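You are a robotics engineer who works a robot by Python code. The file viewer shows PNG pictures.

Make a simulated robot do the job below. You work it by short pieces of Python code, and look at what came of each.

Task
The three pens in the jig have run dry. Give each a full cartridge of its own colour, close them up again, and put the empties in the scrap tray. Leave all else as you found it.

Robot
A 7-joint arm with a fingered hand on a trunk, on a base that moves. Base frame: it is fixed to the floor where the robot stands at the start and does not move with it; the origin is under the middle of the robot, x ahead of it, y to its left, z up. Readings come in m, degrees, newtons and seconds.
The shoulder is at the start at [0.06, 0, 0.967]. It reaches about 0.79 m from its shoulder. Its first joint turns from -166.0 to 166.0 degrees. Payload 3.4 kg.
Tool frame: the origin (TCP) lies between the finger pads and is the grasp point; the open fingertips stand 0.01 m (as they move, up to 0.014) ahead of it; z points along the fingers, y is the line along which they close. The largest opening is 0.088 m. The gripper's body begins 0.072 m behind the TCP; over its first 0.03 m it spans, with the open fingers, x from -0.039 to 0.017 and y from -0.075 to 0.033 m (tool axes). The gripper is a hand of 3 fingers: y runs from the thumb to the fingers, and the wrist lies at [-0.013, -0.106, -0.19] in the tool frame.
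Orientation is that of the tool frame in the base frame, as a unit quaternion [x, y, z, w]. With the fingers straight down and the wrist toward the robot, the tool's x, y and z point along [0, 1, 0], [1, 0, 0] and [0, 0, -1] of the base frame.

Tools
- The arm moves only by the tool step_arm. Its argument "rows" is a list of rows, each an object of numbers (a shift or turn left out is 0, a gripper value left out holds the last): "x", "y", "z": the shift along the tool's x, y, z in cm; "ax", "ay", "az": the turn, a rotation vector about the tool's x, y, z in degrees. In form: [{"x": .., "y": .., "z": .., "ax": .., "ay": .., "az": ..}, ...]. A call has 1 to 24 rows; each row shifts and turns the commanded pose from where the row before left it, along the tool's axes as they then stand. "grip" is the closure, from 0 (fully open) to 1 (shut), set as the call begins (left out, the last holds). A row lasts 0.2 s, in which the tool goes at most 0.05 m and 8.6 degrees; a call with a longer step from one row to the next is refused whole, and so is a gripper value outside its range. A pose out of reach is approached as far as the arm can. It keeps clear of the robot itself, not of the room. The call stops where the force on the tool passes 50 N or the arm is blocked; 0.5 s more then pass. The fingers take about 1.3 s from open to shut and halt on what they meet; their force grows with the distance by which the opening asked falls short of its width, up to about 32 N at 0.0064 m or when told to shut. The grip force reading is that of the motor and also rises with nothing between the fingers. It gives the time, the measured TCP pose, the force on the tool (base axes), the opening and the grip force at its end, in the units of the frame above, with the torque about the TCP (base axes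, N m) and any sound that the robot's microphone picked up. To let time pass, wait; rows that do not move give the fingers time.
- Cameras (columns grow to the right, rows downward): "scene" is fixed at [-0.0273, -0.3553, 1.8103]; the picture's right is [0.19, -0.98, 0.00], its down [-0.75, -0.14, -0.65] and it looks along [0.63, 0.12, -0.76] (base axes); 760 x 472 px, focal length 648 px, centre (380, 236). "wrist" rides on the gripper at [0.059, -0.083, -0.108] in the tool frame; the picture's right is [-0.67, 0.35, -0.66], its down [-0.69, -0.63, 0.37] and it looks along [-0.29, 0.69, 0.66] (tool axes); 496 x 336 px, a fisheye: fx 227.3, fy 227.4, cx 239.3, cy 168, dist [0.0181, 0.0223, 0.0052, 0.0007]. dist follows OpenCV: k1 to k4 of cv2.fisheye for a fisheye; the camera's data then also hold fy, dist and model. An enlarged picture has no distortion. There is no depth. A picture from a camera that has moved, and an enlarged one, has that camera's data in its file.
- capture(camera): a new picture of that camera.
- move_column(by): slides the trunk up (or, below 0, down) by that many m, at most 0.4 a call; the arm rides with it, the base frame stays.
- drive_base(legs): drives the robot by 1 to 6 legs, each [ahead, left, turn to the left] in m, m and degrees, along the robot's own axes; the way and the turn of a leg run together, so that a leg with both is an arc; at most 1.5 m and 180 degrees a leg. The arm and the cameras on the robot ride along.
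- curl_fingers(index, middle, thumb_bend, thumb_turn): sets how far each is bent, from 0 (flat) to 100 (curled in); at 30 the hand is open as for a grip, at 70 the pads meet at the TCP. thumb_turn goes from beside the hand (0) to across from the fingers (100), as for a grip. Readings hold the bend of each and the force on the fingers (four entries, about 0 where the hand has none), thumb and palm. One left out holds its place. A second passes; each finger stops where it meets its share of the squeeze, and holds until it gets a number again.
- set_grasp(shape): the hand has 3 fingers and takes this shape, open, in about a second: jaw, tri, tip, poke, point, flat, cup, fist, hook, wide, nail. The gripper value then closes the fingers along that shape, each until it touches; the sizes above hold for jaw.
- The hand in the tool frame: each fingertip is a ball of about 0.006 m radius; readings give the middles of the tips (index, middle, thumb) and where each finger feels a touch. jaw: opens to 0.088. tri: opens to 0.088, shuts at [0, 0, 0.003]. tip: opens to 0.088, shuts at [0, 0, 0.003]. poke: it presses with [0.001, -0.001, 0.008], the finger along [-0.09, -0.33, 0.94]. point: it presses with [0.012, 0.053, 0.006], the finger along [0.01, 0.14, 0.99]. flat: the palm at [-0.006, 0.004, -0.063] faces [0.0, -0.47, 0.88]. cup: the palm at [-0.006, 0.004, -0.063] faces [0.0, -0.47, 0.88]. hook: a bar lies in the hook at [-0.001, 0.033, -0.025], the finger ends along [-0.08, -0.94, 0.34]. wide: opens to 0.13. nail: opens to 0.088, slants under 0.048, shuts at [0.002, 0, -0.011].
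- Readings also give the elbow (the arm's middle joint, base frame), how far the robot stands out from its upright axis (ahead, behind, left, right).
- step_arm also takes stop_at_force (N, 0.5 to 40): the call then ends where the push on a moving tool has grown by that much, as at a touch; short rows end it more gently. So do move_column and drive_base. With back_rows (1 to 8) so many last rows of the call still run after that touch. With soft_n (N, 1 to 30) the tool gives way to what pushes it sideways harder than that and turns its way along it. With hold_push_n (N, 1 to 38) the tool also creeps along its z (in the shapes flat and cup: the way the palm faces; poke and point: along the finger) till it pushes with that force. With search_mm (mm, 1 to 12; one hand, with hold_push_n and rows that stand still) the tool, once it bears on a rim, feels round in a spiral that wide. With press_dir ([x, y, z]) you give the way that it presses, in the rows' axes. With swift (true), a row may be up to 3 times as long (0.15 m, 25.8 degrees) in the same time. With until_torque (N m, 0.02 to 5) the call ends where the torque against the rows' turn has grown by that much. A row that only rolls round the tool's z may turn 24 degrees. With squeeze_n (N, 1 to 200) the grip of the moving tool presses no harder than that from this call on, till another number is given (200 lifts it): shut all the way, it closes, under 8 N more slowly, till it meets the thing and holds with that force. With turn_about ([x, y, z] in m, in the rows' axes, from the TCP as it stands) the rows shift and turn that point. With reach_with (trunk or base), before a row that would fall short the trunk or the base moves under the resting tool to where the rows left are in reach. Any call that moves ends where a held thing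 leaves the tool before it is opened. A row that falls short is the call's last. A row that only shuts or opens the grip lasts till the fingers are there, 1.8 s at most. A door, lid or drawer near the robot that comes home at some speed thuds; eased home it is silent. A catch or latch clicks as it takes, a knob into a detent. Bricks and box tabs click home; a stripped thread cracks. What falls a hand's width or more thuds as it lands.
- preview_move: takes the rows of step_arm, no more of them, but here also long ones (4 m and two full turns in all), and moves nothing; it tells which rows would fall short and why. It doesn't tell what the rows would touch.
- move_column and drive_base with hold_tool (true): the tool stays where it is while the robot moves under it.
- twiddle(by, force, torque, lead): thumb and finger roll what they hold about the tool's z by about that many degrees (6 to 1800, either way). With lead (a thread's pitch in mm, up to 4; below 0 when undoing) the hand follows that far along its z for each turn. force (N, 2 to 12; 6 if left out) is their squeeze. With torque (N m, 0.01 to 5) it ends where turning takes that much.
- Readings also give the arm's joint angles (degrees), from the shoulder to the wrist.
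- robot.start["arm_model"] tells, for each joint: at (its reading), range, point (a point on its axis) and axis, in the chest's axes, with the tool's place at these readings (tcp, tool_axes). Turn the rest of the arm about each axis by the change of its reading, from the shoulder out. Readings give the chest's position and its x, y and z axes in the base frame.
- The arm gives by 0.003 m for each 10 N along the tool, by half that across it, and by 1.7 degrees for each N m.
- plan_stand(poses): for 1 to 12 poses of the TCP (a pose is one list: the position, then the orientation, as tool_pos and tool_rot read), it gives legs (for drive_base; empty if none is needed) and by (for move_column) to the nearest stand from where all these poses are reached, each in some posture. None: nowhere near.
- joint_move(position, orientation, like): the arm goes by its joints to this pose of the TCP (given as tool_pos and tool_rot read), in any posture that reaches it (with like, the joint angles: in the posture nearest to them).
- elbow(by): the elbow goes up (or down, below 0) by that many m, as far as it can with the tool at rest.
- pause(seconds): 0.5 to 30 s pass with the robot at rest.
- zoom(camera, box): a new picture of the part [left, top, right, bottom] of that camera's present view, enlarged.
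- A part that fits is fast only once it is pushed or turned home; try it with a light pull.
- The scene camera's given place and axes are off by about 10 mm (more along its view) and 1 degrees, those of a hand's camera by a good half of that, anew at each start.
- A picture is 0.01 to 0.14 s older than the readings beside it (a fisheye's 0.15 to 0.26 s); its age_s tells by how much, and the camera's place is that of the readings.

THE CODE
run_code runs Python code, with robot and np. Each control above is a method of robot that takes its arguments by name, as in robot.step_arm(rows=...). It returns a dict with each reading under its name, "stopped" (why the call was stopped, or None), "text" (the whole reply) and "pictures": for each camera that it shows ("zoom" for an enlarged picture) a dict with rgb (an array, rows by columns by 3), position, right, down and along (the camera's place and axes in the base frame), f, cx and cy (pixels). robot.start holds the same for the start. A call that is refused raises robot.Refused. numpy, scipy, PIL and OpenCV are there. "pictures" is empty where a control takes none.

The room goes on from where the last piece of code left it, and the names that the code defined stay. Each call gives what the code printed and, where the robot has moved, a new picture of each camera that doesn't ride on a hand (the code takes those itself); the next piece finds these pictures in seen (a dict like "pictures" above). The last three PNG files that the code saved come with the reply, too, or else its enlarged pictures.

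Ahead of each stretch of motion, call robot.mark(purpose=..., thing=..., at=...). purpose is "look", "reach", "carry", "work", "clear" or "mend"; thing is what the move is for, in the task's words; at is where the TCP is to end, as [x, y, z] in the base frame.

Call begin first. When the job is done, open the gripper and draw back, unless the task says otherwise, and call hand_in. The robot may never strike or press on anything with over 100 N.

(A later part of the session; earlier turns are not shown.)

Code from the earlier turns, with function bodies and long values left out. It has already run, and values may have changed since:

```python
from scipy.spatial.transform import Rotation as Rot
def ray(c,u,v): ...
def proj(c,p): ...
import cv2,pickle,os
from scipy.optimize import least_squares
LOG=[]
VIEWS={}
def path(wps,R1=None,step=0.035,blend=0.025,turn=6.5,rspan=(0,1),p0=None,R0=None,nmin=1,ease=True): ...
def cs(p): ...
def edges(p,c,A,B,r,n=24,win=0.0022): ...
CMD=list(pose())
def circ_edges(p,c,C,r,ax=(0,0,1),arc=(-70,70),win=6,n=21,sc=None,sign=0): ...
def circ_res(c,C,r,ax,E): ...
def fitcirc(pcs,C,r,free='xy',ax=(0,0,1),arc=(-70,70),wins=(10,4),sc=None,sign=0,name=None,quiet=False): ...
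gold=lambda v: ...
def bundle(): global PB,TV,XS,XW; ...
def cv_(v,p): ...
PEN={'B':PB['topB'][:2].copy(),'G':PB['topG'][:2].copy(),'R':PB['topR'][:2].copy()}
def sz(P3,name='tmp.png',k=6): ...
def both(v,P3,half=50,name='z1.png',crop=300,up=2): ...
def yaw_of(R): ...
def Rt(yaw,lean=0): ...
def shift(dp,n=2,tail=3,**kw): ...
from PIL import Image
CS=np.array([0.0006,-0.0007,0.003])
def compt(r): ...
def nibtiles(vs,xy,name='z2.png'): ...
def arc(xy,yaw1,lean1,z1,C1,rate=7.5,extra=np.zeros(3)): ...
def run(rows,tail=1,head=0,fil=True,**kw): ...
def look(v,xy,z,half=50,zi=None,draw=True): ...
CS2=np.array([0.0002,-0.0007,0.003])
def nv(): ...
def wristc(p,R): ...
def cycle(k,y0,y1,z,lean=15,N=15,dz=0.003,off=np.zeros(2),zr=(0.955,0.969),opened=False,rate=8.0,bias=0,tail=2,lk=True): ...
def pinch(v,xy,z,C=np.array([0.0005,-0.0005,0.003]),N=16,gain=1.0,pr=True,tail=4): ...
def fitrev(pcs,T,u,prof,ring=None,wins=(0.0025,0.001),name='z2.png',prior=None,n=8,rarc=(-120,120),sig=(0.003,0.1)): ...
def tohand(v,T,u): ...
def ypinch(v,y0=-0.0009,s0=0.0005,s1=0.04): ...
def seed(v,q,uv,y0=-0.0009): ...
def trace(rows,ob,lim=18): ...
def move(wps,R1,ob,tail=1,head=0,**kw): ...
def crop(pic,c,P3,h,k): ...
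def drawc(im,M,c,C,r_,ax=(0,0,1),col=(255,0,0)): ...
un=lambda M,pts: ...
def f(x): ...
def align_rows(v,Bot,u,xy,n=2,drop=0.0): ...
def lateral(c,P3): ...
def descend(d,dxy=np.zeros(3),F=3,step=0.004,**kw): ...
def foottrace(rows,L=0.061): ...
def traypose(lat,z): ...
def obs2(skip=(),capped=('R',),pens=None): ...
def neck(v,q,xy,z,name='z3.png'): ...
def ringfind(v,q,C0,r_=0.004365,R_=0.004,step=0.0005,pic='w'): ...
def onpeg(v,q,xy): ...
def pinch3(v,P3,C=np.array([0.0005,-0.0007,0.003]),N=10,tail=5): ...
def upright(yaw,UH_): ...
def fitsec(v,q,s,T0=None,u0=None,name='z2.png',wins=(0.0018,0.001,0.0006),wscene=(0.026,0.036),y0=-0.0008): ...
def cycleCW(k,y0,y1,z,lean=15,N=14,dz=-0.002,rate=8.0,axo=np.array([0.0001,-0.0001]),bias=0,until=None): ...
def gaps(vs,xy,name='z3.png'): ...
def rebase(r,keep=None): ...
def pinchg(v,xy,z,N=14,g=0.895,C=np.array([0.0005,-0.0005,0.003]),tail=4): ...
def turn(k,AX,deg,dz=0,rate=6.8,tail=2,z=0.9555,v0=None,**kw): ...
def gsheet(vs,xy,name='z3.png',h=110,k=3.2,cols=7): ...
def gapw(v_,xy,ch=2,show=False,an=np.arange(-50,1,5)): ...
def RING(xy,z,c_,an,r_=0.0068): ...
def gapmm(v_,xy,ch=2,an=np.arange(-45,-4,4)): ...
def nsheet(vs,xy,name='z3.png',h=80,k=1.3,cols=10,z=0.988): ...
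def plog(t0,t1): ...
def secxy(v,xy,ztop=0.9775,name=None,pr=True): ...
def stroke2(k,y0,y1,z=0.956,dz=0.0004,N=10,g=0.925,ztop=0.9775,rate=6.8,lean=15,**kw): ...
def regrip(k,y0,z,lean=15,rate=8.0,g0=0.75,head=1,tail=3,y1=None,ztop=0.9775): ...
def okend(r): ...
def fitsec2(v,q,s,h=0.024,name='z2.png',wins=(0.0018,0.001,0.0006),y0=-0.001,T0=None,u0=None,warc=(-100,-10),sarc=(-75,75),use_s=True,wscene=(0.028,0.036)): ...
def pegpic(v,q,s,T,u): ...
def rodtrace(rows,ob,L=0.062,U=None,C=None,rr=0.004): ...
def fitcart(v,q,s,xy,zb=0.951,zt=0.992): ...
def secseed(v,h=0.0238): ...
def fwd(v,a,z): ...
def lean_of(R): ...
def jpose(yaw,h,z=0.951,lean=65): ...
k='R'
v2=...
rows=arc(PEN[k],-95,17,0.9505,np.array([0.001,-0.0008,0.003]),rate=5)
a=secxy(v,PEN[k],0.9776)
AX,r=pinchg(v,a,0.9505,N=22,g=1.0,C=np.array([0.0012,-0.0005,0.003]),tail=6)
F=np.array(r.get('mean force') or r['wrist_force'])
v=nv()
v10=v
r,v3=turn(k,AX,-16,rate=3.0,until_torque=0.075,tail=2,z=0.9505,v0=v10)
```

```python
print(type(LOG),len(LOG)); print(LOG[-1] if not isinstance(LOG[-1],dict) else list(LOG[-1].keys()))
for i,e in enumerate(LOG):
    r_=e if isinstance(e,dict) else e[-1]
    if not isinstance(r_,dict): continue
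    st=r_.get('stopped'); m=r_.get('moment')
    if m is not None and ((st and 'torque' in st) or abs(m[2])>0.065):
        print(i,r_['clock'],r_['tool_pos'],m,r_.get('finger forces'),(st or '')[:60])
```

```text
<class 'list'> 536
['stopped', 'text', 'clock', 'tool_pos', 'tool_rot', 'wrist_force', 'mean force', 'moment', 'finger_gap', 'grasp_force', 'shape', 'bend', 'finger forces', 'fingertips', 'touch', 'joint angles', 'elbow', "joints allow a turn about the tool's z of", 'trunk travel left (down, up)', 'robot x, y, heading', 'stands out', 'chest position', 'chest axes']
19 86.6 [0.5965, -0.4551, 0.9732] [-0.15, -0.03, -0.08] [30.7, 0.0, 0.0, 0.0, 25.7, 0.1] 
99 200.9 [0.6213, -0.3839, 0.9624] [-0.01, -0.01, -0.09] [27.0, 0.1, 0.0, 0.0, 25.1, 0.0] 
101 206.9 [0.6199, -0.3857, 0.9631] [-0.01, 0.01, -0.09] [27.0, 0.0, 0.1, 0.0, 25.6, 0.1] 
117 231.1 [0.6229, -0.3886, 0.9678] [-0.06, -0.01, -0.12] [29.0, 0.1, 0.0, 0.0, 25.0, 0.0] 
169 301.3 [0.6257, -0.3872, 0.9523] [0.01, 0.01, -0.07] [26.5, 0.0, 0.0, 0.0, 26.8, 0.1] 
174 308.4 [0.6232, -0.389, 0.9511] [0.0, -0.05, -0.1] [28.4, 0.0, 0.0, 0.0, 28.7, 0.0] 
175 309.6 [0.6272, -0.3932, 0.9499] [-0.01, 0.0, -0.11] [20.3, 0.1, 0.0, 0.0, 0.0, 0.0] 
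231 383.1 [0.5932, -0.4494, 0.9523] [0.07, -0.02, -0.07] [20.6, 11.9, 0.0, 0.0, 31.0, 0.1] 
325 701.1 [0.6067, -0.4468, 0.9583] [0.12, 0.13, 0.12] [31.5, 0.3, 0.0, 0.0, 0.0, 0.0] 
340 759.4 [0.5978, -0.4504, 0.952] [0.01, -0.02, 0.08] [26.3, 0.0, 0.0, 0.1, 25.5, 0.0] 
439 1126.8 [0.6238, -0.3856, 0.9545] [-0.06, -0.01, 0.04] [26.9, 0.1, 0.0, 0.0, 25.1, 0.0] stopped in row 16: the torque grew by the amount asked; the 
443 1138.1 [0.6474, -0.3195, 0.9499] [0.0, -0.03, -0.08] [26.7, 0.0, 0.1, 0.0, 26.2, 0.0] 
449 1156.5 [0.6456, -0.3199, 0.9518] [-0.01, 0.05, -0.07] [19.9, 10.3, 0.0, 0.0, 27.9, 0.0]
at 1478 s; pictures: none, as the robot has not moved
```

```python
for i in [337,338,339,340,341,436,437,438,439,440,len(LOG)-2,len(LOG)-1]:
    r_=LOG[i]; R_=Rot.from_quat(r_['tool_rot'])
    print(i,r_['clock'],round(yaw_of(R_),1),r_['moment'],r_.get('mean force') or r_['wrist_force'],r_['finger forces'][0],r_['finger forces'][4],np.round(np.array(r_['fingertips'])[[0,2]]*1000,1).tolist(),r_['bend'])
```

```text
337 749.5 -119.1 [-0.01, -0.03, 0.06] [2.29, -2.39, 0.07] 20.1 18.4 [[2.1, 9.2, 3.3], [0.0, -9.9, 2.2]] [68.0, 100.0, 66.0, 100.0]
338 752.7 -72.0 [0.01, 0.01, 0.0] [0.32, -0.13, -0.04] 0.1 0.1 [[0.5, 17.4, 3.3], [-0.3, -18.0, 1.6]] [59.0, 93.0, 60.0, 100.0]
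339 754.9 -72.2 [-0.02, 0.02, 0.02] [0.75, 0.0, 0.6] 24.5 24.6 [[0.9, 7.8, 3.1], [-1.0, -9.4, 2.1]] [68.0, 100.0, 64.0, 100.0]
340 759.4 -98.7 [0.01, -0.02, 0.08] [0.47, -1.13, 0.92] 26.3 25.5 [[0.9, 7.8, 3.1], [-1.0, -9.4, 2.1]] [67.0, 100.0, 65.0, 100.0]
341 765.2 -30.0 [0.0, -0.03, -0.01] [0.27, 0.38, 0.01] 0.0 0.0 [[0.5, 23.9, 3.4], [-1.1, -23.0, 2.1]] [54.0, 93.0, 52.0, 100.0]
436 1117.7 -5.0 [0.03, -0.02, -0.01] [1.23, -1.3, 0.22] 14.4 13.0 [[1.4, 7.7, 3.4], [0.6, -10.8, 2.5]] [68.0, 100.0, 65.0, 100.0]
437 1121.4 -63.0 [-0.01, -0.04, -0.01] [-3.03, -1.17, -0.21] 13.3 13.6 [[1.4, 7.7, 3.4], [0.9, -10.4, 2.1]] [68.0, 100.0, 64.0, 100.0]
438 1122.2 -63.0 [-0.03, -0.02, -0.02] [-0.96, -1.59, -0.3] 23.8 23.1 [[1.4, 7.7, 3.4], [0.9, -10.4, 2.1]] [68.0, 100.0, 65.0, 100.0]
439 1126.8 -109.4 [-0.06, -0.01, 0.04] [0.4, -3.1, 0.7] 26.9 25.1 [[1.0, 9.1, 4.8], [-1.9, -9.6, 0.5]] [67.0, 100.0, 65.0, 100.0]
440 1132.2 -111.9 [0.0, -0.03, 0.01] [0.04, 0.08, 0.1] 0.0 0.1 [[0.4, 20.9, 2.3], [-1.5, -20.8, 3.1]] [56.0, 93.0, 58.0, 100.0]
534 1476.3 -94.9 [-0.02, 0.01, -0.04] [-1.03, 0.72, 0.14] 19.1 20.2 [[1.0, 9.4, 3.2], [0.0, -9.7, 2.1]] [67.0, 98.0, 67.0, 100.0]
535 1478.2 -110.9 [0.04, 0.0, 0.04] [-0.22, 1.94, -0.06] 19.1 21.1 [[1.0, 9.4, 3.2], [-2.3, -7.6, 1.7]] [67.0, 100.0, 68.0, 100.0]
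at 1478 s; pictures: none, as the robot has not moved
```

```python
Rc=Rt(-55,0); pC=np.array([0.3497,-0.548,0])-Rc.apply([0.0005,-0.0009,0]); pC[2]=0.9335
ob=obs2(skip=('R','sec','capR'),capped=())
wps=[CMD[0]+[0,0,0.075],np.array([0.50,-0.42,1.03]),pC+[0,0,0.065],pC]
rows=path(wps,Rc,p0=CMD[0],R0=CMD[1],step=0.038,blend=0.025,rspan=(0.15,0.85))
print(len(rows),trace(rows,ob),robot.preview_move(rows=rows)['text'])
p,R=CMD[0].copy(),CMD[1]
for w in rows:
    p=p+R.apply([w.get(k_,0)/100 for k_ in 'xyz']); R=R*Rot.from_rotvec([w.get(k_,0) for k_ in('ax','ay','az')],degrees=True); print(np.round(p,4),round(yaw_of(R)),round(lean_of(R)))
```

```text
15 {'capG': 14, 'G': 20} every row is in reach
fingertips at the last pose, as now bent (base frame): [[0.357, -0.558, 0.931], [0.344, -0.552, 0.984], [0.343, -0.545, 0.932]]
[ 0.6465 -0.3189  0.9728] -111 17
[ 0.6461 -0.3191  1.0085] -111 17
[ 0.6254 -0.3335  1.0283] -108 16
[ 0.5959 -0.3538  1.0287] -103 15
[ 0.5665 -0.3741  1.0291] -97 13
[ 0.537  -0.3945  1.0295] -91 11
[ 0.5077 -0.415   1.0295] -86 9
[ 0.4799 -0.4373  1.0258] -80 8
[ 0.4531 -0.4603  1.0202] -74 6
[ 0.4263 -0.4833  1.0145] -68 4
[ 0.3995 -0.5064  1.0089] -63 2
[ 0.3726 -0.5294  1.0033] -57 1
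[ 0.3511 -0.5479  0.9852] -55 0
[ 0.3498 -0.549   0.9496] -55 0
[ 0.3498 -0.549   0.9335] -55 0
at 1478 s; pictures: scene
```

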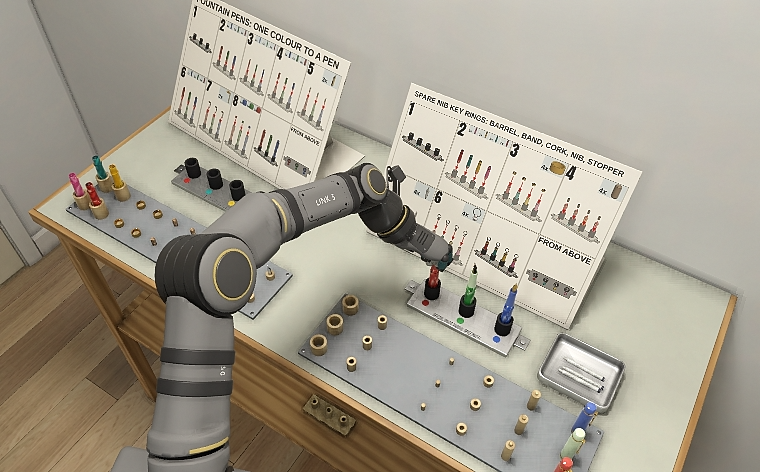

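```python
robot.mark(purpose='reach',thing='cap of the red pen',at=pC.round(4).tolist())
wps=[CMD[0]+[0,0,0.085],np.array([0.50,-0.42,1.035]),pC+[0,0,0.068],pC]
r=move(wps,Rc,ob,head=3,tail=5,step=0.038,blend=0.025,rspan=(0.15,0.85),grip=0.62,squeeze_n=12)
v=nv(); q,s=both(v,np.array([0.3497,-0.548,0.91]),half=62); print(v,TV[v][0],CMD[0])
s2=sz(np.r_[PEN['G'],0.965],'z3.png',k=5)
```

```text
rows 15 {'capG': 14, 'G': 20} every row is in reach
t 1484.0 yaw -55 Fh -0.1 Fy 0.3 Fz -0.1 p [0.3474, -0.5511, 0.934] ff [0.0, 0.1, 0.0] Mz 0.03 tips [[0.4, 23.4, 3.5], [-1.0, -23.3, 1.8]]  
   reading-cmd [-2.4 -2.1  0.5] [ 0.03 -0.11 -0.09]
v312 [ 0.3486 -0.5501  0.9339] [ 0.3493 -0.5495  0.9336]
at 1484 s; pictures: scene, z1.png, z3.png
```

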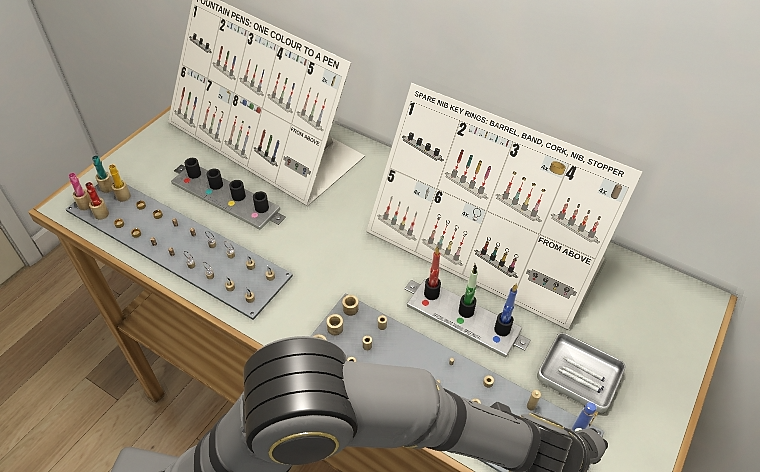

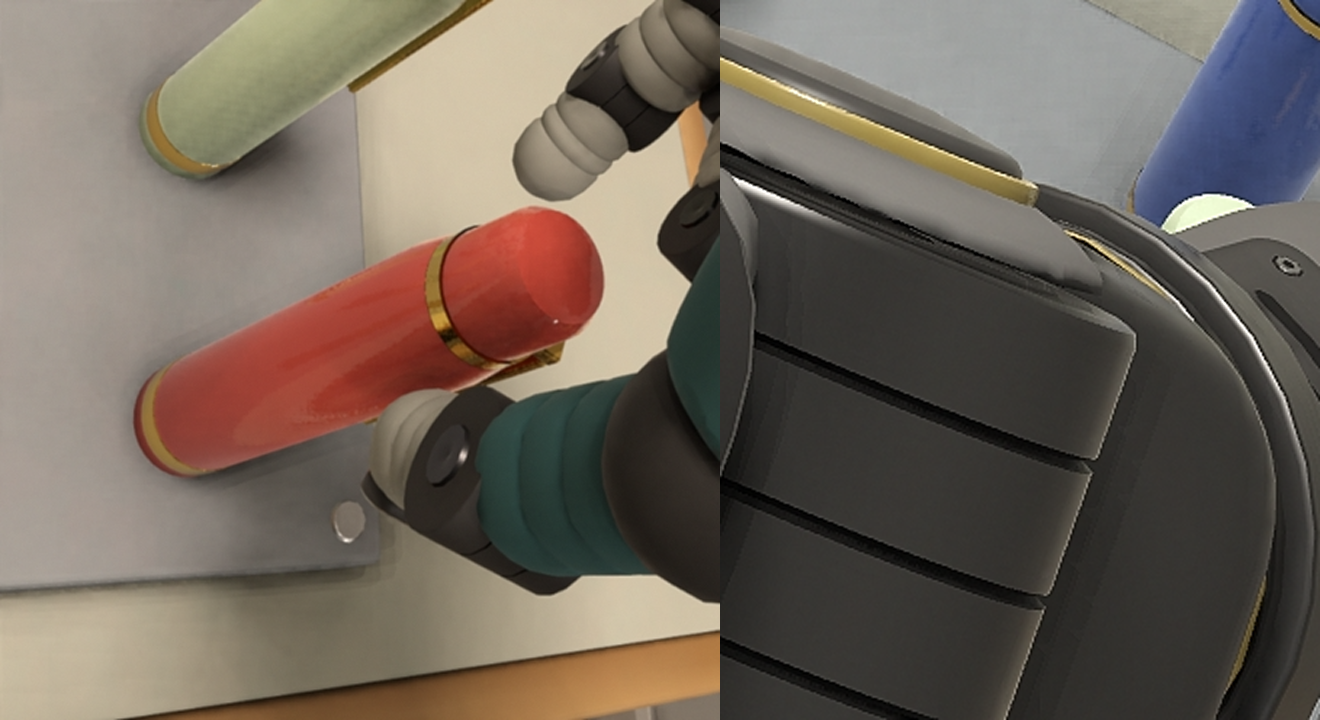

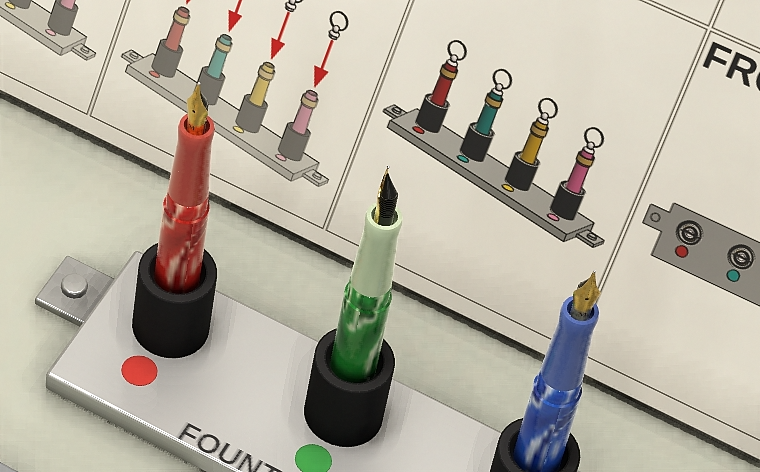

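```python
ims=[]
for kk in 'RGB':
    sk=sz(np.r_[PEN[kk],0.985]); c_=cs(sk); im,M=crop(sk,c_,np.r_[PEN[kk],0.982],200,2.5)
    drawc(im,M,c_,np.r_[PEN[kk],0.9775],0.0058,col=(0,255,255)); drawc(im,M,c_,np.r_[PEN[kk],1.001],0.0008,col=(255,0,255)); ims.append(im)
Image.fromarray(np.hstack(ims)).save('z3.png')
c_=cv_(v,q)
Cb,_=fitcirc([(q,c_)],np.array([0.3497,-0.548,0.9328-0.0647]),0.009,free='xy',sc=gold,sign=1,wins=(14,5),name='z1.png')
print(Cb)
```

```text
circle [ 0.3483 -0.5446  0.8681] dia mm 18.00 n 6 inl 6
[ 0.3483 -0.5446  0.8681]
at 1484 s; pictures: tmp.png, z3.png, z1.png
```

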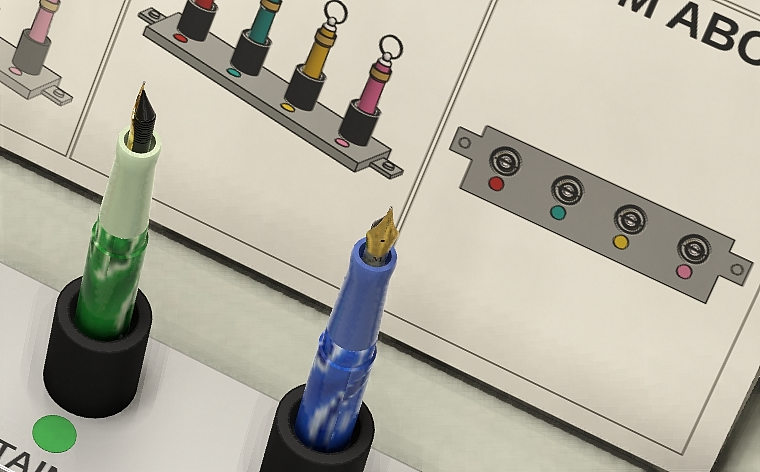

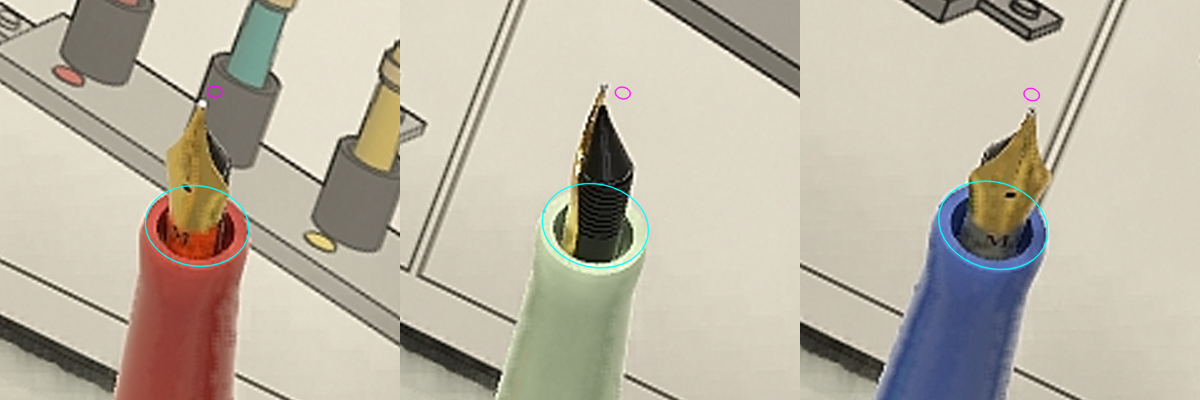

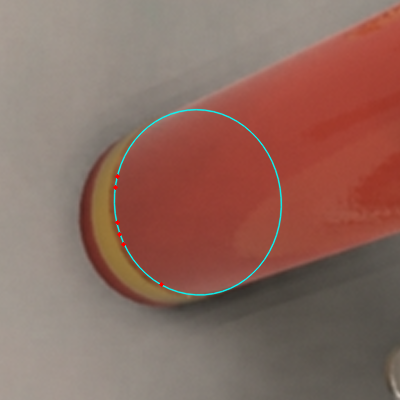

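```python
for n in ['v243','v244','v245','v246','v247','v248','v249']:
    print(n,np.round(TV[n][0],4),round(yaw_of(TV[n][1])),round(lean_of(TV[n][1])),list(VIEWS[n]['zooms'].keys()))
ims=[]
for n in ['v245','v246','v247','v248',v]:
    q_=VIEWS[n]['zooms']['a']; ims.append(cv2.resize(q_['rgb'],(400,400)))
Image.fromarray(np.vstack([np.hstack(ims[:3]),np.hstack(ims[3:]+[ims[0]*0])])).save('z1.png')
plog(1126,1140)
```

```text
v243 [ 0.6242 -0.3844  0.9538] -109 17 ['a', 'gdot', 'bdot']
v244 [ 0.6474 -0.3174  0.9496] -112 20 ['a', 'rdot', 'gdot', 'bdot']
v245 [ 0.6463 -0.3179  0.9511] -112 20 ['a', 'rdot', 'gdot', 'bdot']
v246 [ 0.6476 -0.3192  0.9503] -112 20 ['a', 'rdot', 'gdot', 'bdot']
v247 [ 0.6477 -0.3194  0.9505] -112 20 ['a', 'rdot', 'gdot', 'bdot']
v248 [ 0.6482 -0.32    0.9512] -84 20 ['a', 'rdot', 'gdot', 'bdot']
v249 [ 0.6163 -0.2987  0.9527] -122 65 ['a', 'rdot', 'gdot', 'bdot']
439 1126.8 tip [0.6238, -0.3856, 0.9545] yaw -109 gap 0.0056 F [0.4, -3.1, 0.7] ff 26.9 0.1 25.1 [[1.0, 9.1, 4.8], [-1.9, -9.6, 0.5]]  stopped in row 16: the torque grew by th
440 1132.2 tip [0.6456, -0.3181, 0.9492] yaw -112 gap 0.0301 F [0.0, 0.1, 0.1] ff 0.0 0.0 0.1 [[0.4, 20.9, 2.3], [-1.5, -20.8, 3.1]]  
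441 1134.3 tip [0.6468, -0.3189, 0.9512] yaw -112 gap 0.0073 F [-0.8, 1.2, -0.0] ff 26.3 0.0 27.7 [[0.6, 8.4, 3.0], [-0.7, -10.6, 2.0]]  
442 1135.9 tip [0.6472, -0.3194, 0.9497] yaw -112 gap 0.0191 F [-0.0, -0.0, 0.4] ff 0.0 0.0 0.0 [[0.3, 13.5, 2.9], [-0.2, -16.1, 2.4]]  
443 1138.1 tip [0.6474, -0.3195, 0.9499] yaw -112 gap 0.0086 F [0.2, -0.7, 0.0] ff 26.7 0.0 26.2 [[0.7, 8.0, 3.1], [-1.6, -11.2, 1.0]]
at 1484 s; pictures: z1.png
```

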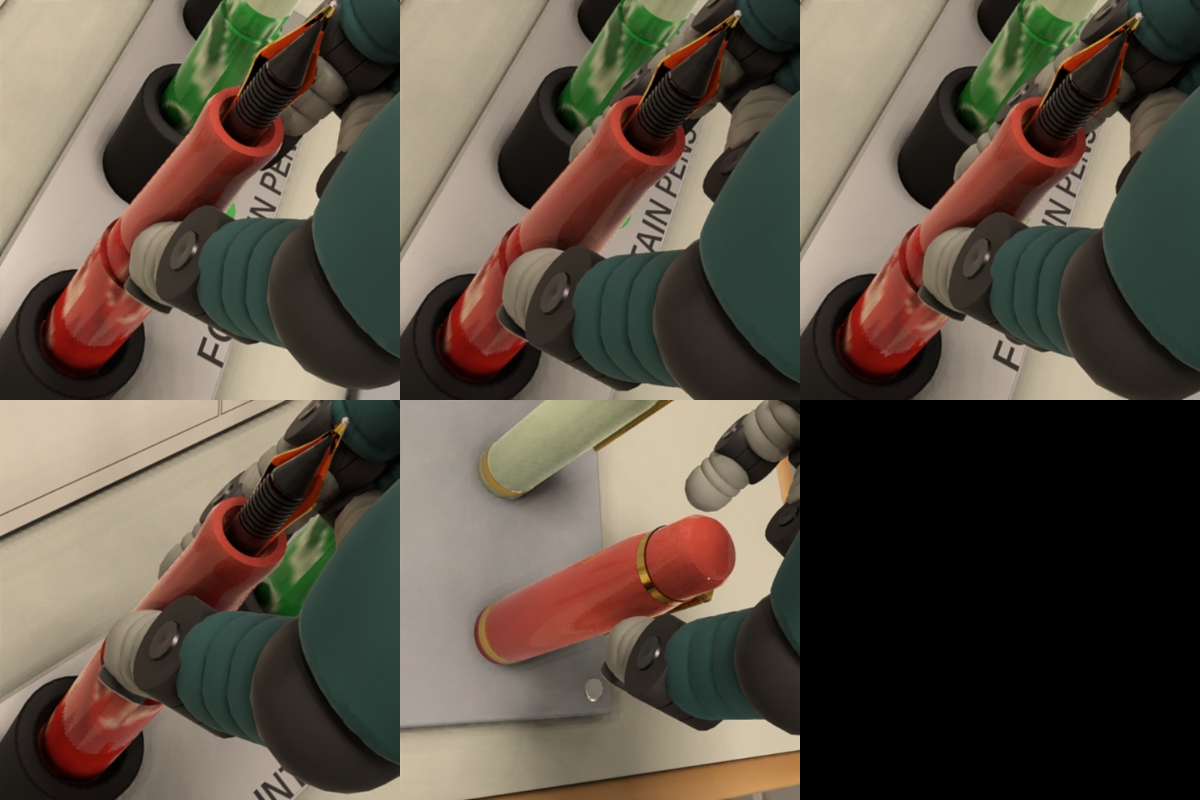

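```python
L0=[n for n in TV if abs(lean_of(TV[n][1]))<2 and n in VIEWS]
for n in L0: print(n,np.round(TV[n][0],4),round(yaw_of(TV[n][1])),list(VIEWS[n].get('zooms',{}).keys()),'scene' in VIEWS[n])
```

```text
v0 [ 0.1806 -0.3269  1.0307] 0 ['cartB', 'cartG', 'rdot', 'gdot', 'peg1', 'peg3', 'nib1', 'topR', 'topG', 'topB', 'cup1'] False
v1 [ 0.262  -0.4494  1.03  ] 0 ['cartB', 'cartR', 'cartG', 'rdot', 'gdot', 'bdot', 'peg1', 'peg2', 'peg3', 'nib1', 'nib2', 'nib3', 'topR', 'topG', 'topB', 'cup1', 'fat1', 'fat2', 'fat3', 'tall1'] False
v2 [ 0.4317 -0.4482  1.0567] -18 ['cartR', 'cartG', 'rdot', 'gdot', 'bdot', 'peg1', 'peg2', 'peg3', 'nib1', 'nib2', 'nib3', 'topR', 'topG', 'topB', 'fat1', 'fat2', 'tall1', 'tall2', 'tall3', 'tip0', 'tip2'] False
v3 [ 0.5979 -0.4513  1.0415] -30 ['rdot', 'gdot', 'bdot', 'peg3', 'nib3', 'topR', 'topG', 'topB', 'capB', 'mid'] False
v8 [ 0.5987 -0.4517  0.997 ] -45 ['sec', 'rdot', 'gdot', 'bdot'] False
v9 [ 0.5994 -0.4511  0.9763] -45 ['a'] True
v10 [ 0.5982 -0.4461  0.9912] 7 ['a', 'b', 'c'] True
v11 [ 0.5987 -0.4461  0.9908] 7 ['a', 'rdot', 'gdot', 'bdot'] False
v12 [ 0.5985 -0.4512  0.9743] -70 ['a', 'rdot', 'gdot', 'bdot'] True
v13 [ 0.5986 -0.4522  0.9783] -70 ['a'] True
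v14 [ 0.5975 -0.4535  0.974 ] -34 ['a'] True
v15 [ 0.5973 -0.4549  0.9744] -70 ['a'] True
v16 [ 0.5931 -0.4626  0.9739] -70 ['a', 'gdot', 'bdot'] True
v17 [ 0.5883 -0.4626  0.9734] -70 ['gdot', 'bdot'] False
v17b [ 0.5875 -0.4639  0.9737] -70 ['a'] True
v18 [ 0.5998 -0.4505  0.9699] -60 ['a', 'gdot', 'bdot'] True
v19 [ 0.6013 -0.4494  0.9699] -60 ['a'] True
v20 [ 0.5997 -0.4512  0.9753] -60 ['a', 'gdot', 'bdot'] True
v21 [ 0.6007 -0.4506  0.9921] -60 ['a'] True
v22 [ 0.6018 -0.4483  0.9914] -60 ['rdot', 'gdot', 'bdot', 'a'] False
v23 [ 0.6009 -0.4507  0.9911] -60 ['a', 'rdot', 'gdot', 'bdot'] True
v24 [ 0.5993 -0.451   0.9894] -60 ['a', 'rdot', 'gdot', 'bdot'] True
v25 [ 0.5993 -0.4514  0.9871] -60 ['a'] True
v34 [ 0.5989 -0.4507  0.976 ] -60 ['a'] True
v35 [ 0.5987 -0.4506  0.9832] -60 ['a', 'rdot', 'gdot', 'bdot'] True
v36 [ 0.5991 -0.4516  0.9776] -70 ['a'] True
v37 [ 0.5992 -0.4507  1.0185] -70 ['a', 'rdot', 'gdot', 'bdot', 'b'] True
v38 [ 0.5989 -0.4527  0.9684] -70 ['a'] True
v39 [ 0.5989 -0.4528  0.9767] -70 ['a'] True
v40 [ 0.5992 -0.4527  0.9737] -70 ['a', 'rdot', 'gdot', 'bdot'] True
v46 [ 0.6257 -0.3849  1.0268] -30 ['a', 'rdot', 'gdot', 'bdot'] True
v47 [ 0.6243 -0.3847  1.0085] -30 ['a'] True
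v48 [ 0.392  -0.5651  0.9612] -52 ['a'] False
v49 [ 0.6258 -0.3854  0.9923] -70 ['a', 'rdot', 'gdot', 'bdot'] True
v177 [ 0.6492 -0.3196  1.0271] -30 ['a', 'rdot', 'gdot', 'bdot'] True
v178 [ 0.6493 -0.3192  1.0046] -30 ['a', 'rdot', 'gdot', 'bdot'] True
v179 [ 0.6488 -0.3183  1.0145] -30 ['a', 'rdot', 'gdot', 'bdot'] True
v180 [ 0.3494 -0.5492  0.9609] -55 ['a'] True
v181 [ 0.349  -0.5485  0.933 ] -55 ['a'] True
v312 [ 0.3486 -0.5501  0.9339] -55 ['a'] True
at 1484 s; pictures: none, as the robot has not moved
```

```python
ims=[]
for n in ['v177','v178','v179','v180','v181',v]:
    q_=VIEWS[n]['zooms']['a']; ims.append(cv2.resize(q_['rgb'],(496,496)))
Image.fromarray(np.vstack([np.hstack(ims[:3]),np.hstack(ims[3:])])).save('z1.png')
```

```text
at 1484 s; pictures: z1.png
```

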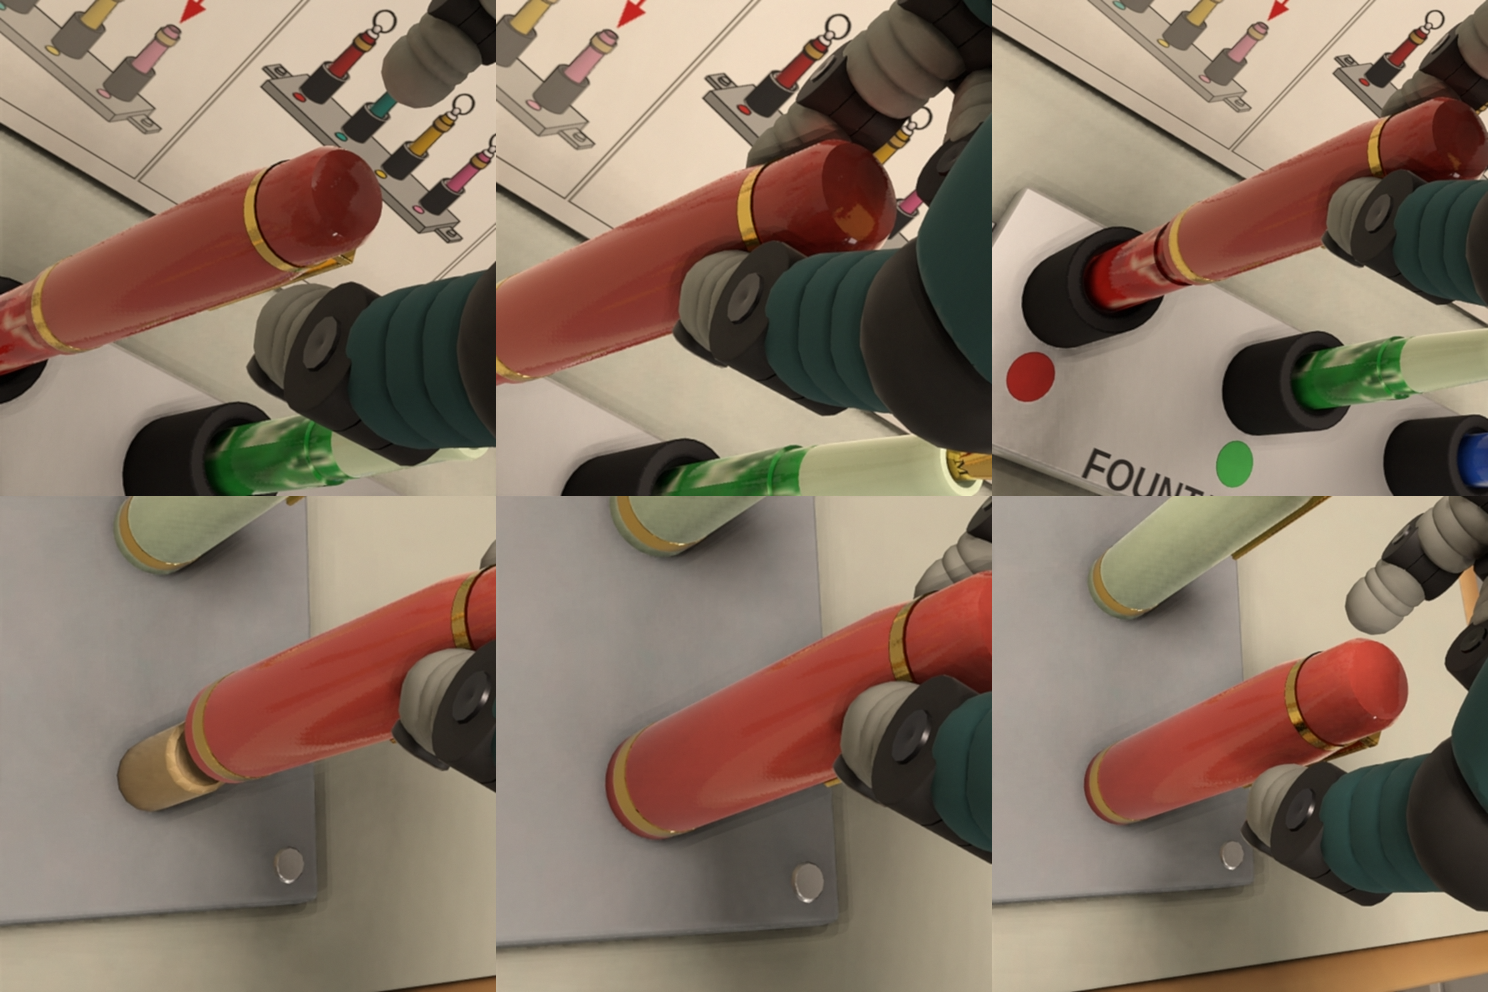

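```python
yel=lambda v_: (np.minimum(v_[:,0],v_[:,1]*1.25)-v_[:,2])
q7=VIEWS['v177']['zooms']['a']; c7=cv_('v177',q7); xy=PEN['R']
res={}
for nm,z,r_,sg in [('bandU',0.9398,0.009,1),('bandL',0.936,0.009,-1),('ringL',1.0055,0.0083,-1)]:
    res[nm]=fitcirc([(q7,c7)],np.r_[xy,z],r_,free='zr',sc=yel,sign=sg,wins=(7,3),arc=(-75,75) if nm!='ringL' else (-85,85),name=nm+'.png')
prof=[]
for z0 in np.arange(0.942,1.004,0.008):
    e=edges(q7,c7,np.r_[xy,z0],np.r_[xy,z0+0.008],0.0085,n=8,win=0.0015); o={-1:[],1:[]}
    for sg,t,uv in e:
        o_,d_=ray(c7,*uv); nn=np.cross([0,0,1.],d_); nn/=np.linalg.norm(nn); o[sg].append((o_-np.r_[xy,0])@nn*sg)
    print(round(z0+0.004,3),[round(np.median(o[s_])*1000,2) if o[s_] else None for s_ in(-1,1)])
```

```text
circle [ 0.6489 -0.3186  0.9398] dia mm 17.05 n 21 inl 14
circle [ 0.6489 -0.3186  0.9378] dia mm 19.03 n 19 inl 14
circle [ 0.6489 -0.3186  1.0086] dia mm 17.19 n 19 inl 13
0.946 [np.float64(8.71), np.float64(8.32)]
0.954 [np.float64(8.68), np.float64(9.06)]
0.962 [np.float64(8.69), np.float64(9.02)]
0.97 [np.float64(8.69), np.float64(9.2)]
0.978 [np.float64(8.71), np.float64(9.1)]
0.986 [np.float64(9.0), np.float64(9.12)]
0.994 [np.float64(9.01), np.float64(9.1)]
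1.002 [np.float64(9.0), np.float64(9.0)]
at 1484 s; pictures: bandU.png, bandL.png, ringL.png
```

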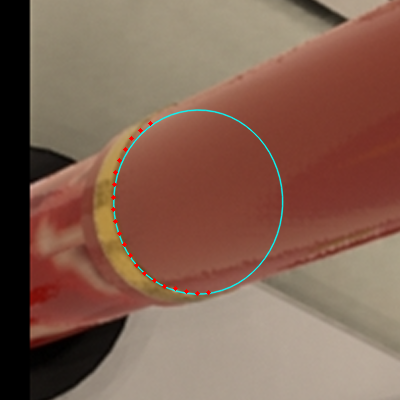

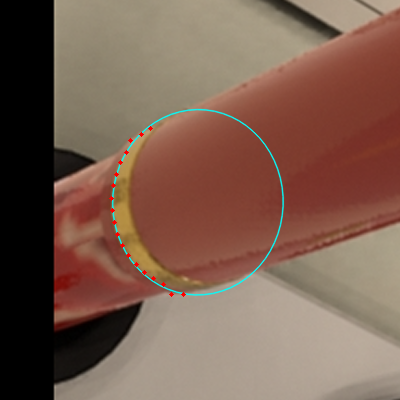

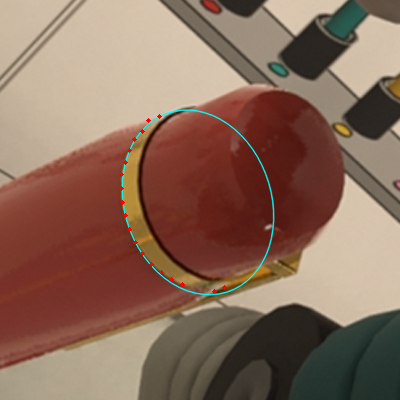

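```python
zz_={}
for nm,z,r_,sg in [('bandU',0.9398,0.009,1),('bandL',0.9365,0.009,-1),('ringL',1.0086,0.0085,-1)]:
    zz_[nm]=fitcirc([(q7,c7)],np.r_[xy,z],r_,free='z',sc=yel,sign=sg,wins=(5,3),arc=(-70,70))[0][2]
WL,WR=zz_['bandL']-zz_['bandU'],zz_['ringL']-zz_['bandU']; print(zz_,WL,WR)
def fitcap(v,q,s,B0,u0=(0,0,1.),sc=None,use_s=True,wins=(0.002,0.0012,0.0007),name='z2.png',prior=None,su=0.1,ws=(0.003,0.035),ring=True):
    """B: centre of the band's upper edge; u: axis, upward"""
    sc=sc or yel; cq=cv_(v,q); csc=cs(s) if use_s else None; B,u=np.array(B0,float),np.array(u0,float); u00=u.copy(); B00=B.copy()
    cams=[(q,cq,0.17)]+([(s,csc,1.07)] if use_s else [])
    for win in wins:
        RY=[];CI=[];DR=[[],[]]
        for j,(pic,c_,dist) in enumerate(cams):
            for sg,t,uv in edges(pic,c_,B+u*0.003,B+u*(0.056 if j==0 else ws[1]),0.0089,n=22 if j==0 else 16,win=win):
                RY.append((sg,0.00015 if j==0 else 0.0002,*ray(c_,*uv))); DR[j].append(uv)
            for w,r_,sg in [(0,0.009,1),(WL,0.009,-1)]+([(WR,0.0085,-1)] if j==0 and ring else []):
                C=B+u*w; px=c_['f']/np.linalg.norm(C-c_['position'])
                e=circ_edges(pic,c_,C,r_,u,(-70,70),max(win*px*0.8,2),n=15,sc=sc,sign=sg); DR[j]+=list(e)
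                if len(e): CI.append((c_,w,r_,e,0.00015 if j==0 else 0.0002))
        def un(x): a=u+np.r_[x[3:5],0]; return B+x[:3],a/np.linalg.norm(a)
        def f(x):
            a,ax=un(x); res=[]
            for sg,sd,o,d in RY:
                nn=np.cross(ax,d); nn/=np.linalg.norm(nn); res.append((((o-a)@nn)*sg-0.0089)/sd)
            return np.r_[res,np.concatenate([circ_res(c_,a+ax*w,r_,ax,e)/sd for c_,w,r_,e,sd in CI]),(a-B00)/0.006,(ax-u00)[:2]/su,prior(a,ax) if prior else []]
        so=least_squares(f,np.zeros(5),loss='cauchy',x_scale=[0.001]*3+[0.03]*2); B,u=un(so.x)
    m=len(RY)+sum(len(c[3]) for c in CI); th,uh=tohand(v,B,u)
    print('band',np.round(B,4),'tilt',np.round(np.degrees(u[:2]),1),'n',m,'inl',int((abs(so.fun[:m])<1.5).sum()),'hand',np.round(th*1000,1),np.round(uh,3),'at pinch',np.round((th-uh*(th[2]-0.003)/uh[2])*1000,1))
    ims=[]
    for j,(pic,c_,dist) in enumerate(cams):
        im,M=crop(pic,c_,B+u*(0.035 if j==0 else 0.01),330,1.6 if j==0 else 2.6); k_=M[0,0]; sv=np.cross(u,B-c_['position']); sv/=np.linalg.norm(sv)
        for sg in(-1,1): cv2.polylines(im,[np.round((np.array([proj(c_,B+u*w+sg*sv*0.0089) for w in(0,0.06)])*k_+M[:,2])*16).astype(np.int32)],False,(0,255,255),1,cv2.LINE_AA,4)
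        for w,r_ in[(0,0.009),(WL,0.009),(WR,0.0085)]: drawc(im,M,c_,B+u*w,r_,u,(0,255,255))
        for uv in DR[j]: cv2.circle(im,tuple(np.round(uv*k_+M[:,2]).astype(int).tolist()),2,(0,0,255),-1)
        ims.append(im)
    Image.fromarray(np.hstack(ims)).save(name); return B,u
fitcap('v179',VIEWS['v179']['zooms']['a'],VIEWS['v179']['scene'],np.r_[xy,0.9498],name='z1.png')
fitcap('v181',VIEWS['v181']['zooms']['a'],None,[0.3497,-0.548,0.868],use_s=False,name='z3.png')
B,u=fitcap(v,q,None,[0.3497,-0.548,0.8655],use_s=False,su=0.02)
```

```text
circle [ 0.6489 -0.3186  0.9408] dia mm 18.00 n 20 inl 15
circle [ 0.6489 -0.3186  0.9367] dia mm 18.00 n 17 inl 13
circle [ 0.6489 -0.3186  1.0084] dia mm 17.00 n 18 inl 14
{'bandU': np.float64(0.940793174936286), 'bandL': np.float64(0.9367231682864438), 'ringL': np.float64(1.0084204166524016)} -0.0040700066498422505 0.06762724171611556
band [ 0.6489 -0.318   0.9494] tilt [-0.4  0.3] n 135 inl 126 hand [ 0.1 -0.1 65. ] [ 0.006 -0.01  -1.   ] at pinch [ 0.4 -0.7  3. ]
band [ 0.3477 -0.5458  0.8677] tilt [ 0.9 -0.2] n 77 inl 71 hand [ 0.3 -2.8 65.3] [ 0.013  0.01  -1.   ] at pinch [ 1.2 -2.2  3. ]
band [ 0.3482 -0.5449  0.8667] tilt [ 0.2 -0. ] n 84 inl 77 hand [ 2.6 -4.5 67.2] [ 0.004  0.002 -1.   ] at pinch [ 2.8 -4.4  3. ]
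at 1484 s; pictures: z1.png, z3.png, z2.png
```

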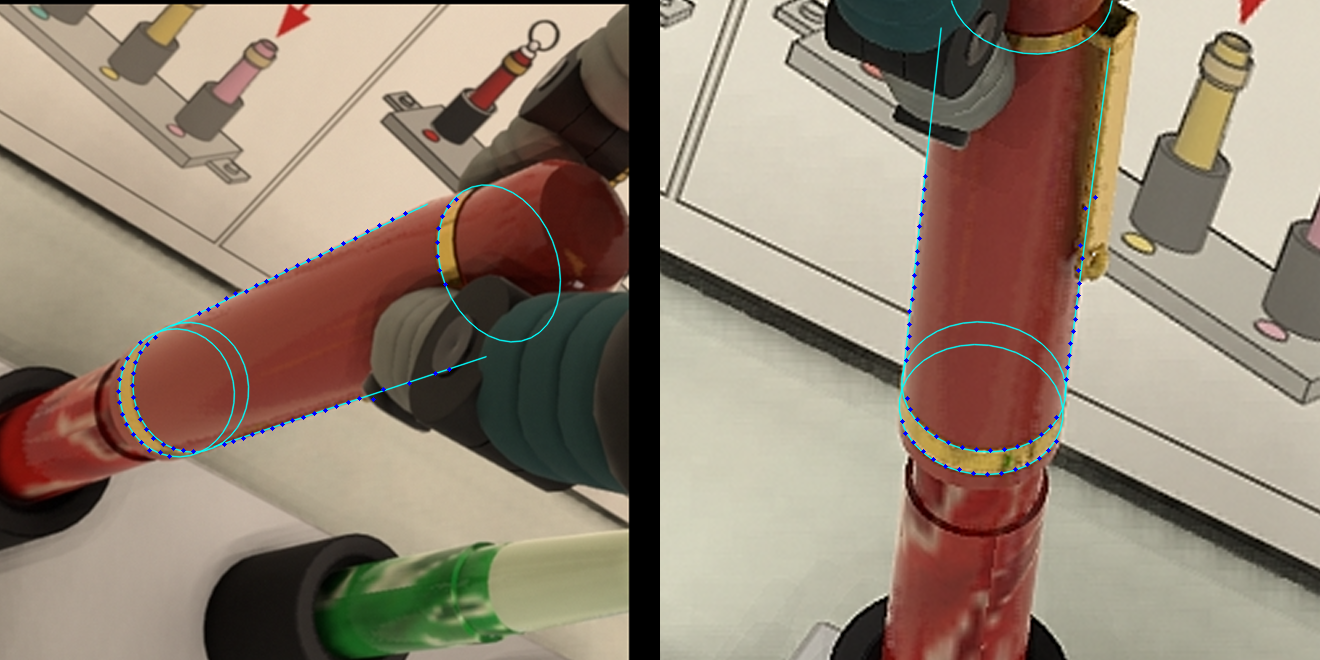

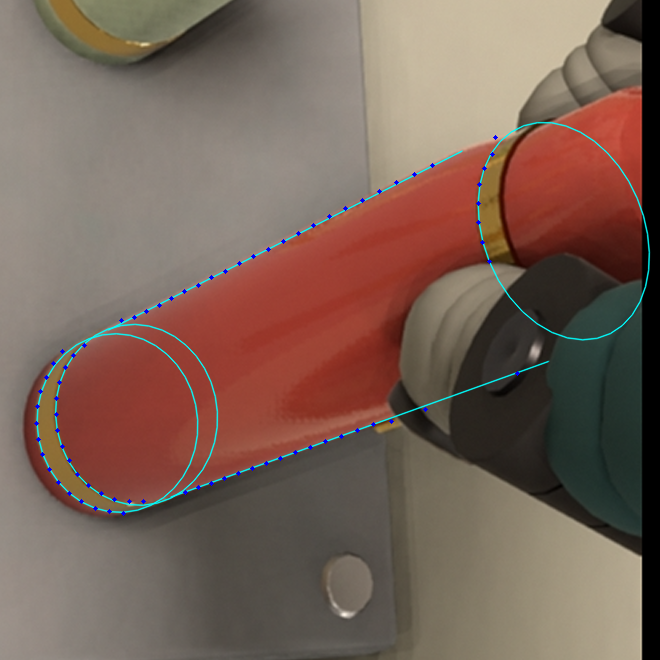

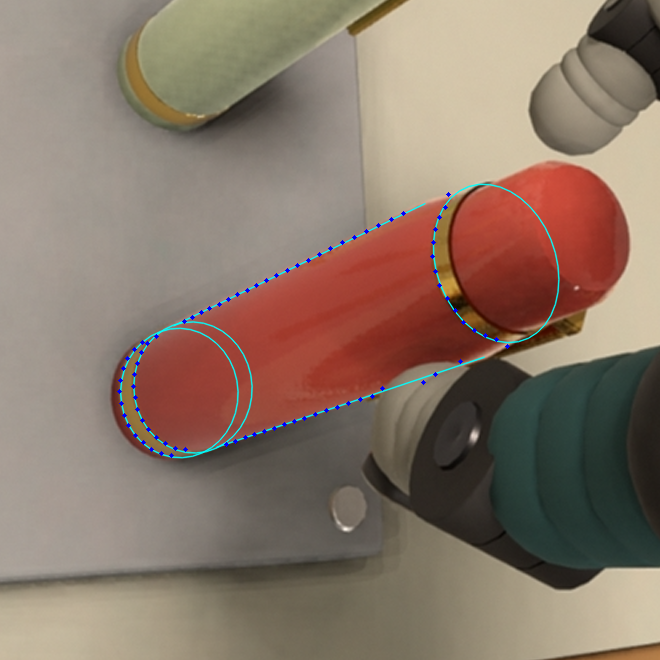

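```python
d=CMD[1].apply([0.0013,-0.0027,0.003])
robot.mark(purpose='reach',thing='cap of the red pen',at=(CMD[0]+d).round(4).tolist())
r=shift(d,n=1,tail=7,pr=False,grip=1.0,squeeze_n=12); print(compt(r),r.get('mean force'),r['finger_gap'])
v=nv(); q,s=both(v,np.array([0.3485,-0.546,0.905]),half=55)
pr_=ypinch(v,y0=-0.0008,s0=0.0005,s1=0.1)
B,u=fitcap(v,q,None,[0.3483,-0.5458,0.8655],use_s=False,su=0.03,prior=pr_)
print(TV[v][0],CMD[0])
```

```text
t 1486.2 yaw -55 Fh 0.0 Fy -0.0 Fz 0.5 p [0.3468, -0.5486, 0.931] ff [5.2, 0.0, 5.2] Mz 0.0 tips [[0.2, 10.7, 3.6], [0.3, -15.4, 2.0]]   [0.01, 0.01, 0.49] 0.0134
band [ 0.3496 -0.5439  0.8674] tilt [ 0.7 -0.6] n 74 inl 67 hand [ 2.8 -2.1 63.6] [ 0.006  0.015 -1.   ] at pinch [ 3.1 -1.2  3. ]
[ 0.3484 -0.5473  0.9309] [ 0.3488 -0.5465  0.9306]
at 1486 s; pictures: scene, z1.png, z2.png
```

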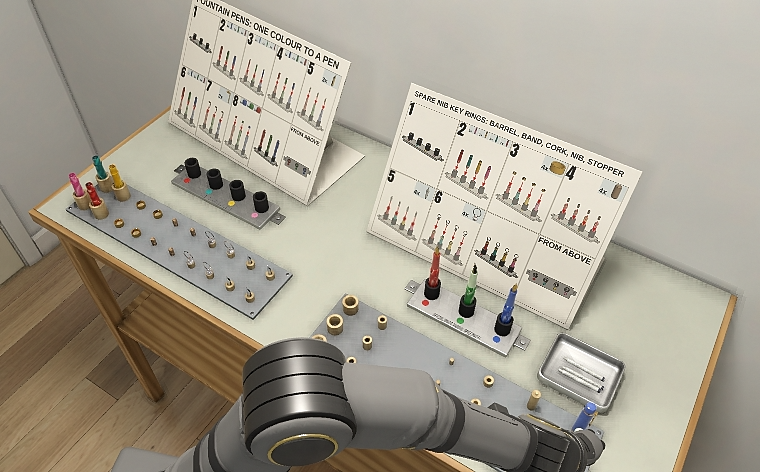

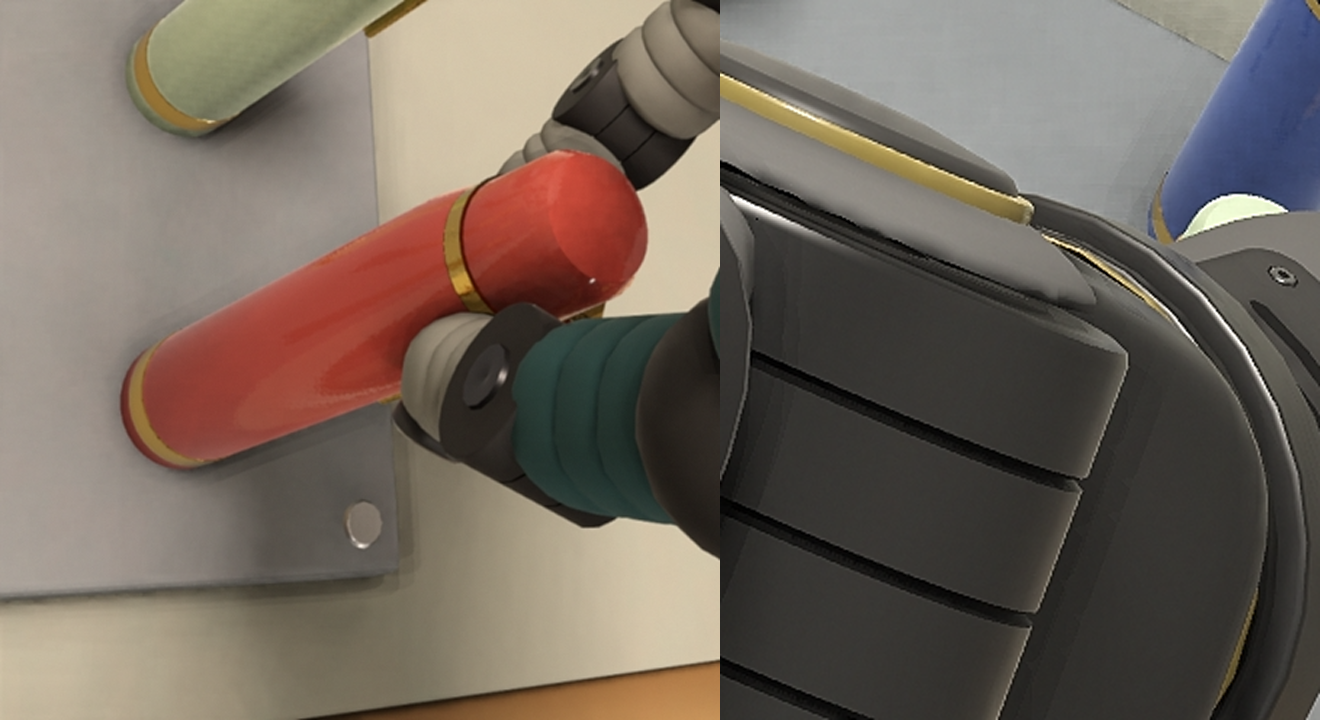

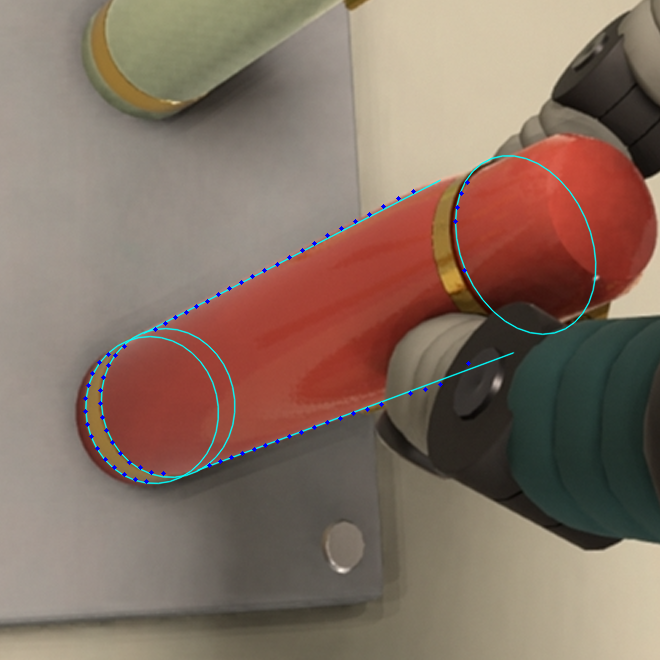

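```python
pr_=ypinch(v,y0=-0.0020,s0=0.0007,s1=0.1)
B,u=fitcap(v,q,None,[0.3485,-0.5445,0.8655],use_s=False,su=0.03,prior=pr_,wins=(0.003,0.0015,0.0008,0.0006))
for n in ['v178','v179','v180','v181']: 
    print(n,np.round(np.array(VIEWS[n].get('st',{}).get('fingertips',[[0,0,0]]*3))[[0,2]]*1000,1).tolist() if isinstance(VIEWS[n].get('st'),dict) else list(VIEWS[n].keys()))
```

```text
band [ 0.3496 -0.5446  0.866 ] tilt [0.6 1.3] n 78 inl 76 hand [ 2.4 -1.5 64.9] [ 0.024 -0.012 -1.   ] at pinch [ 3.8 -2.2  3. ]
v178 ['full', 'pos', 'rot', 'zooms', 'scene', 'crop']
v179 ['full', 'pos', 'rot', 'zooms', 'scene', 'crop']
v180 ['full', 'pos', 'rot', 'zooms', 'scene', 'crop']
v181 ['full', 'pos', 'rot', 'zooms', 'scene', 'crop']
at 1486 s; pictures: z2.png
```

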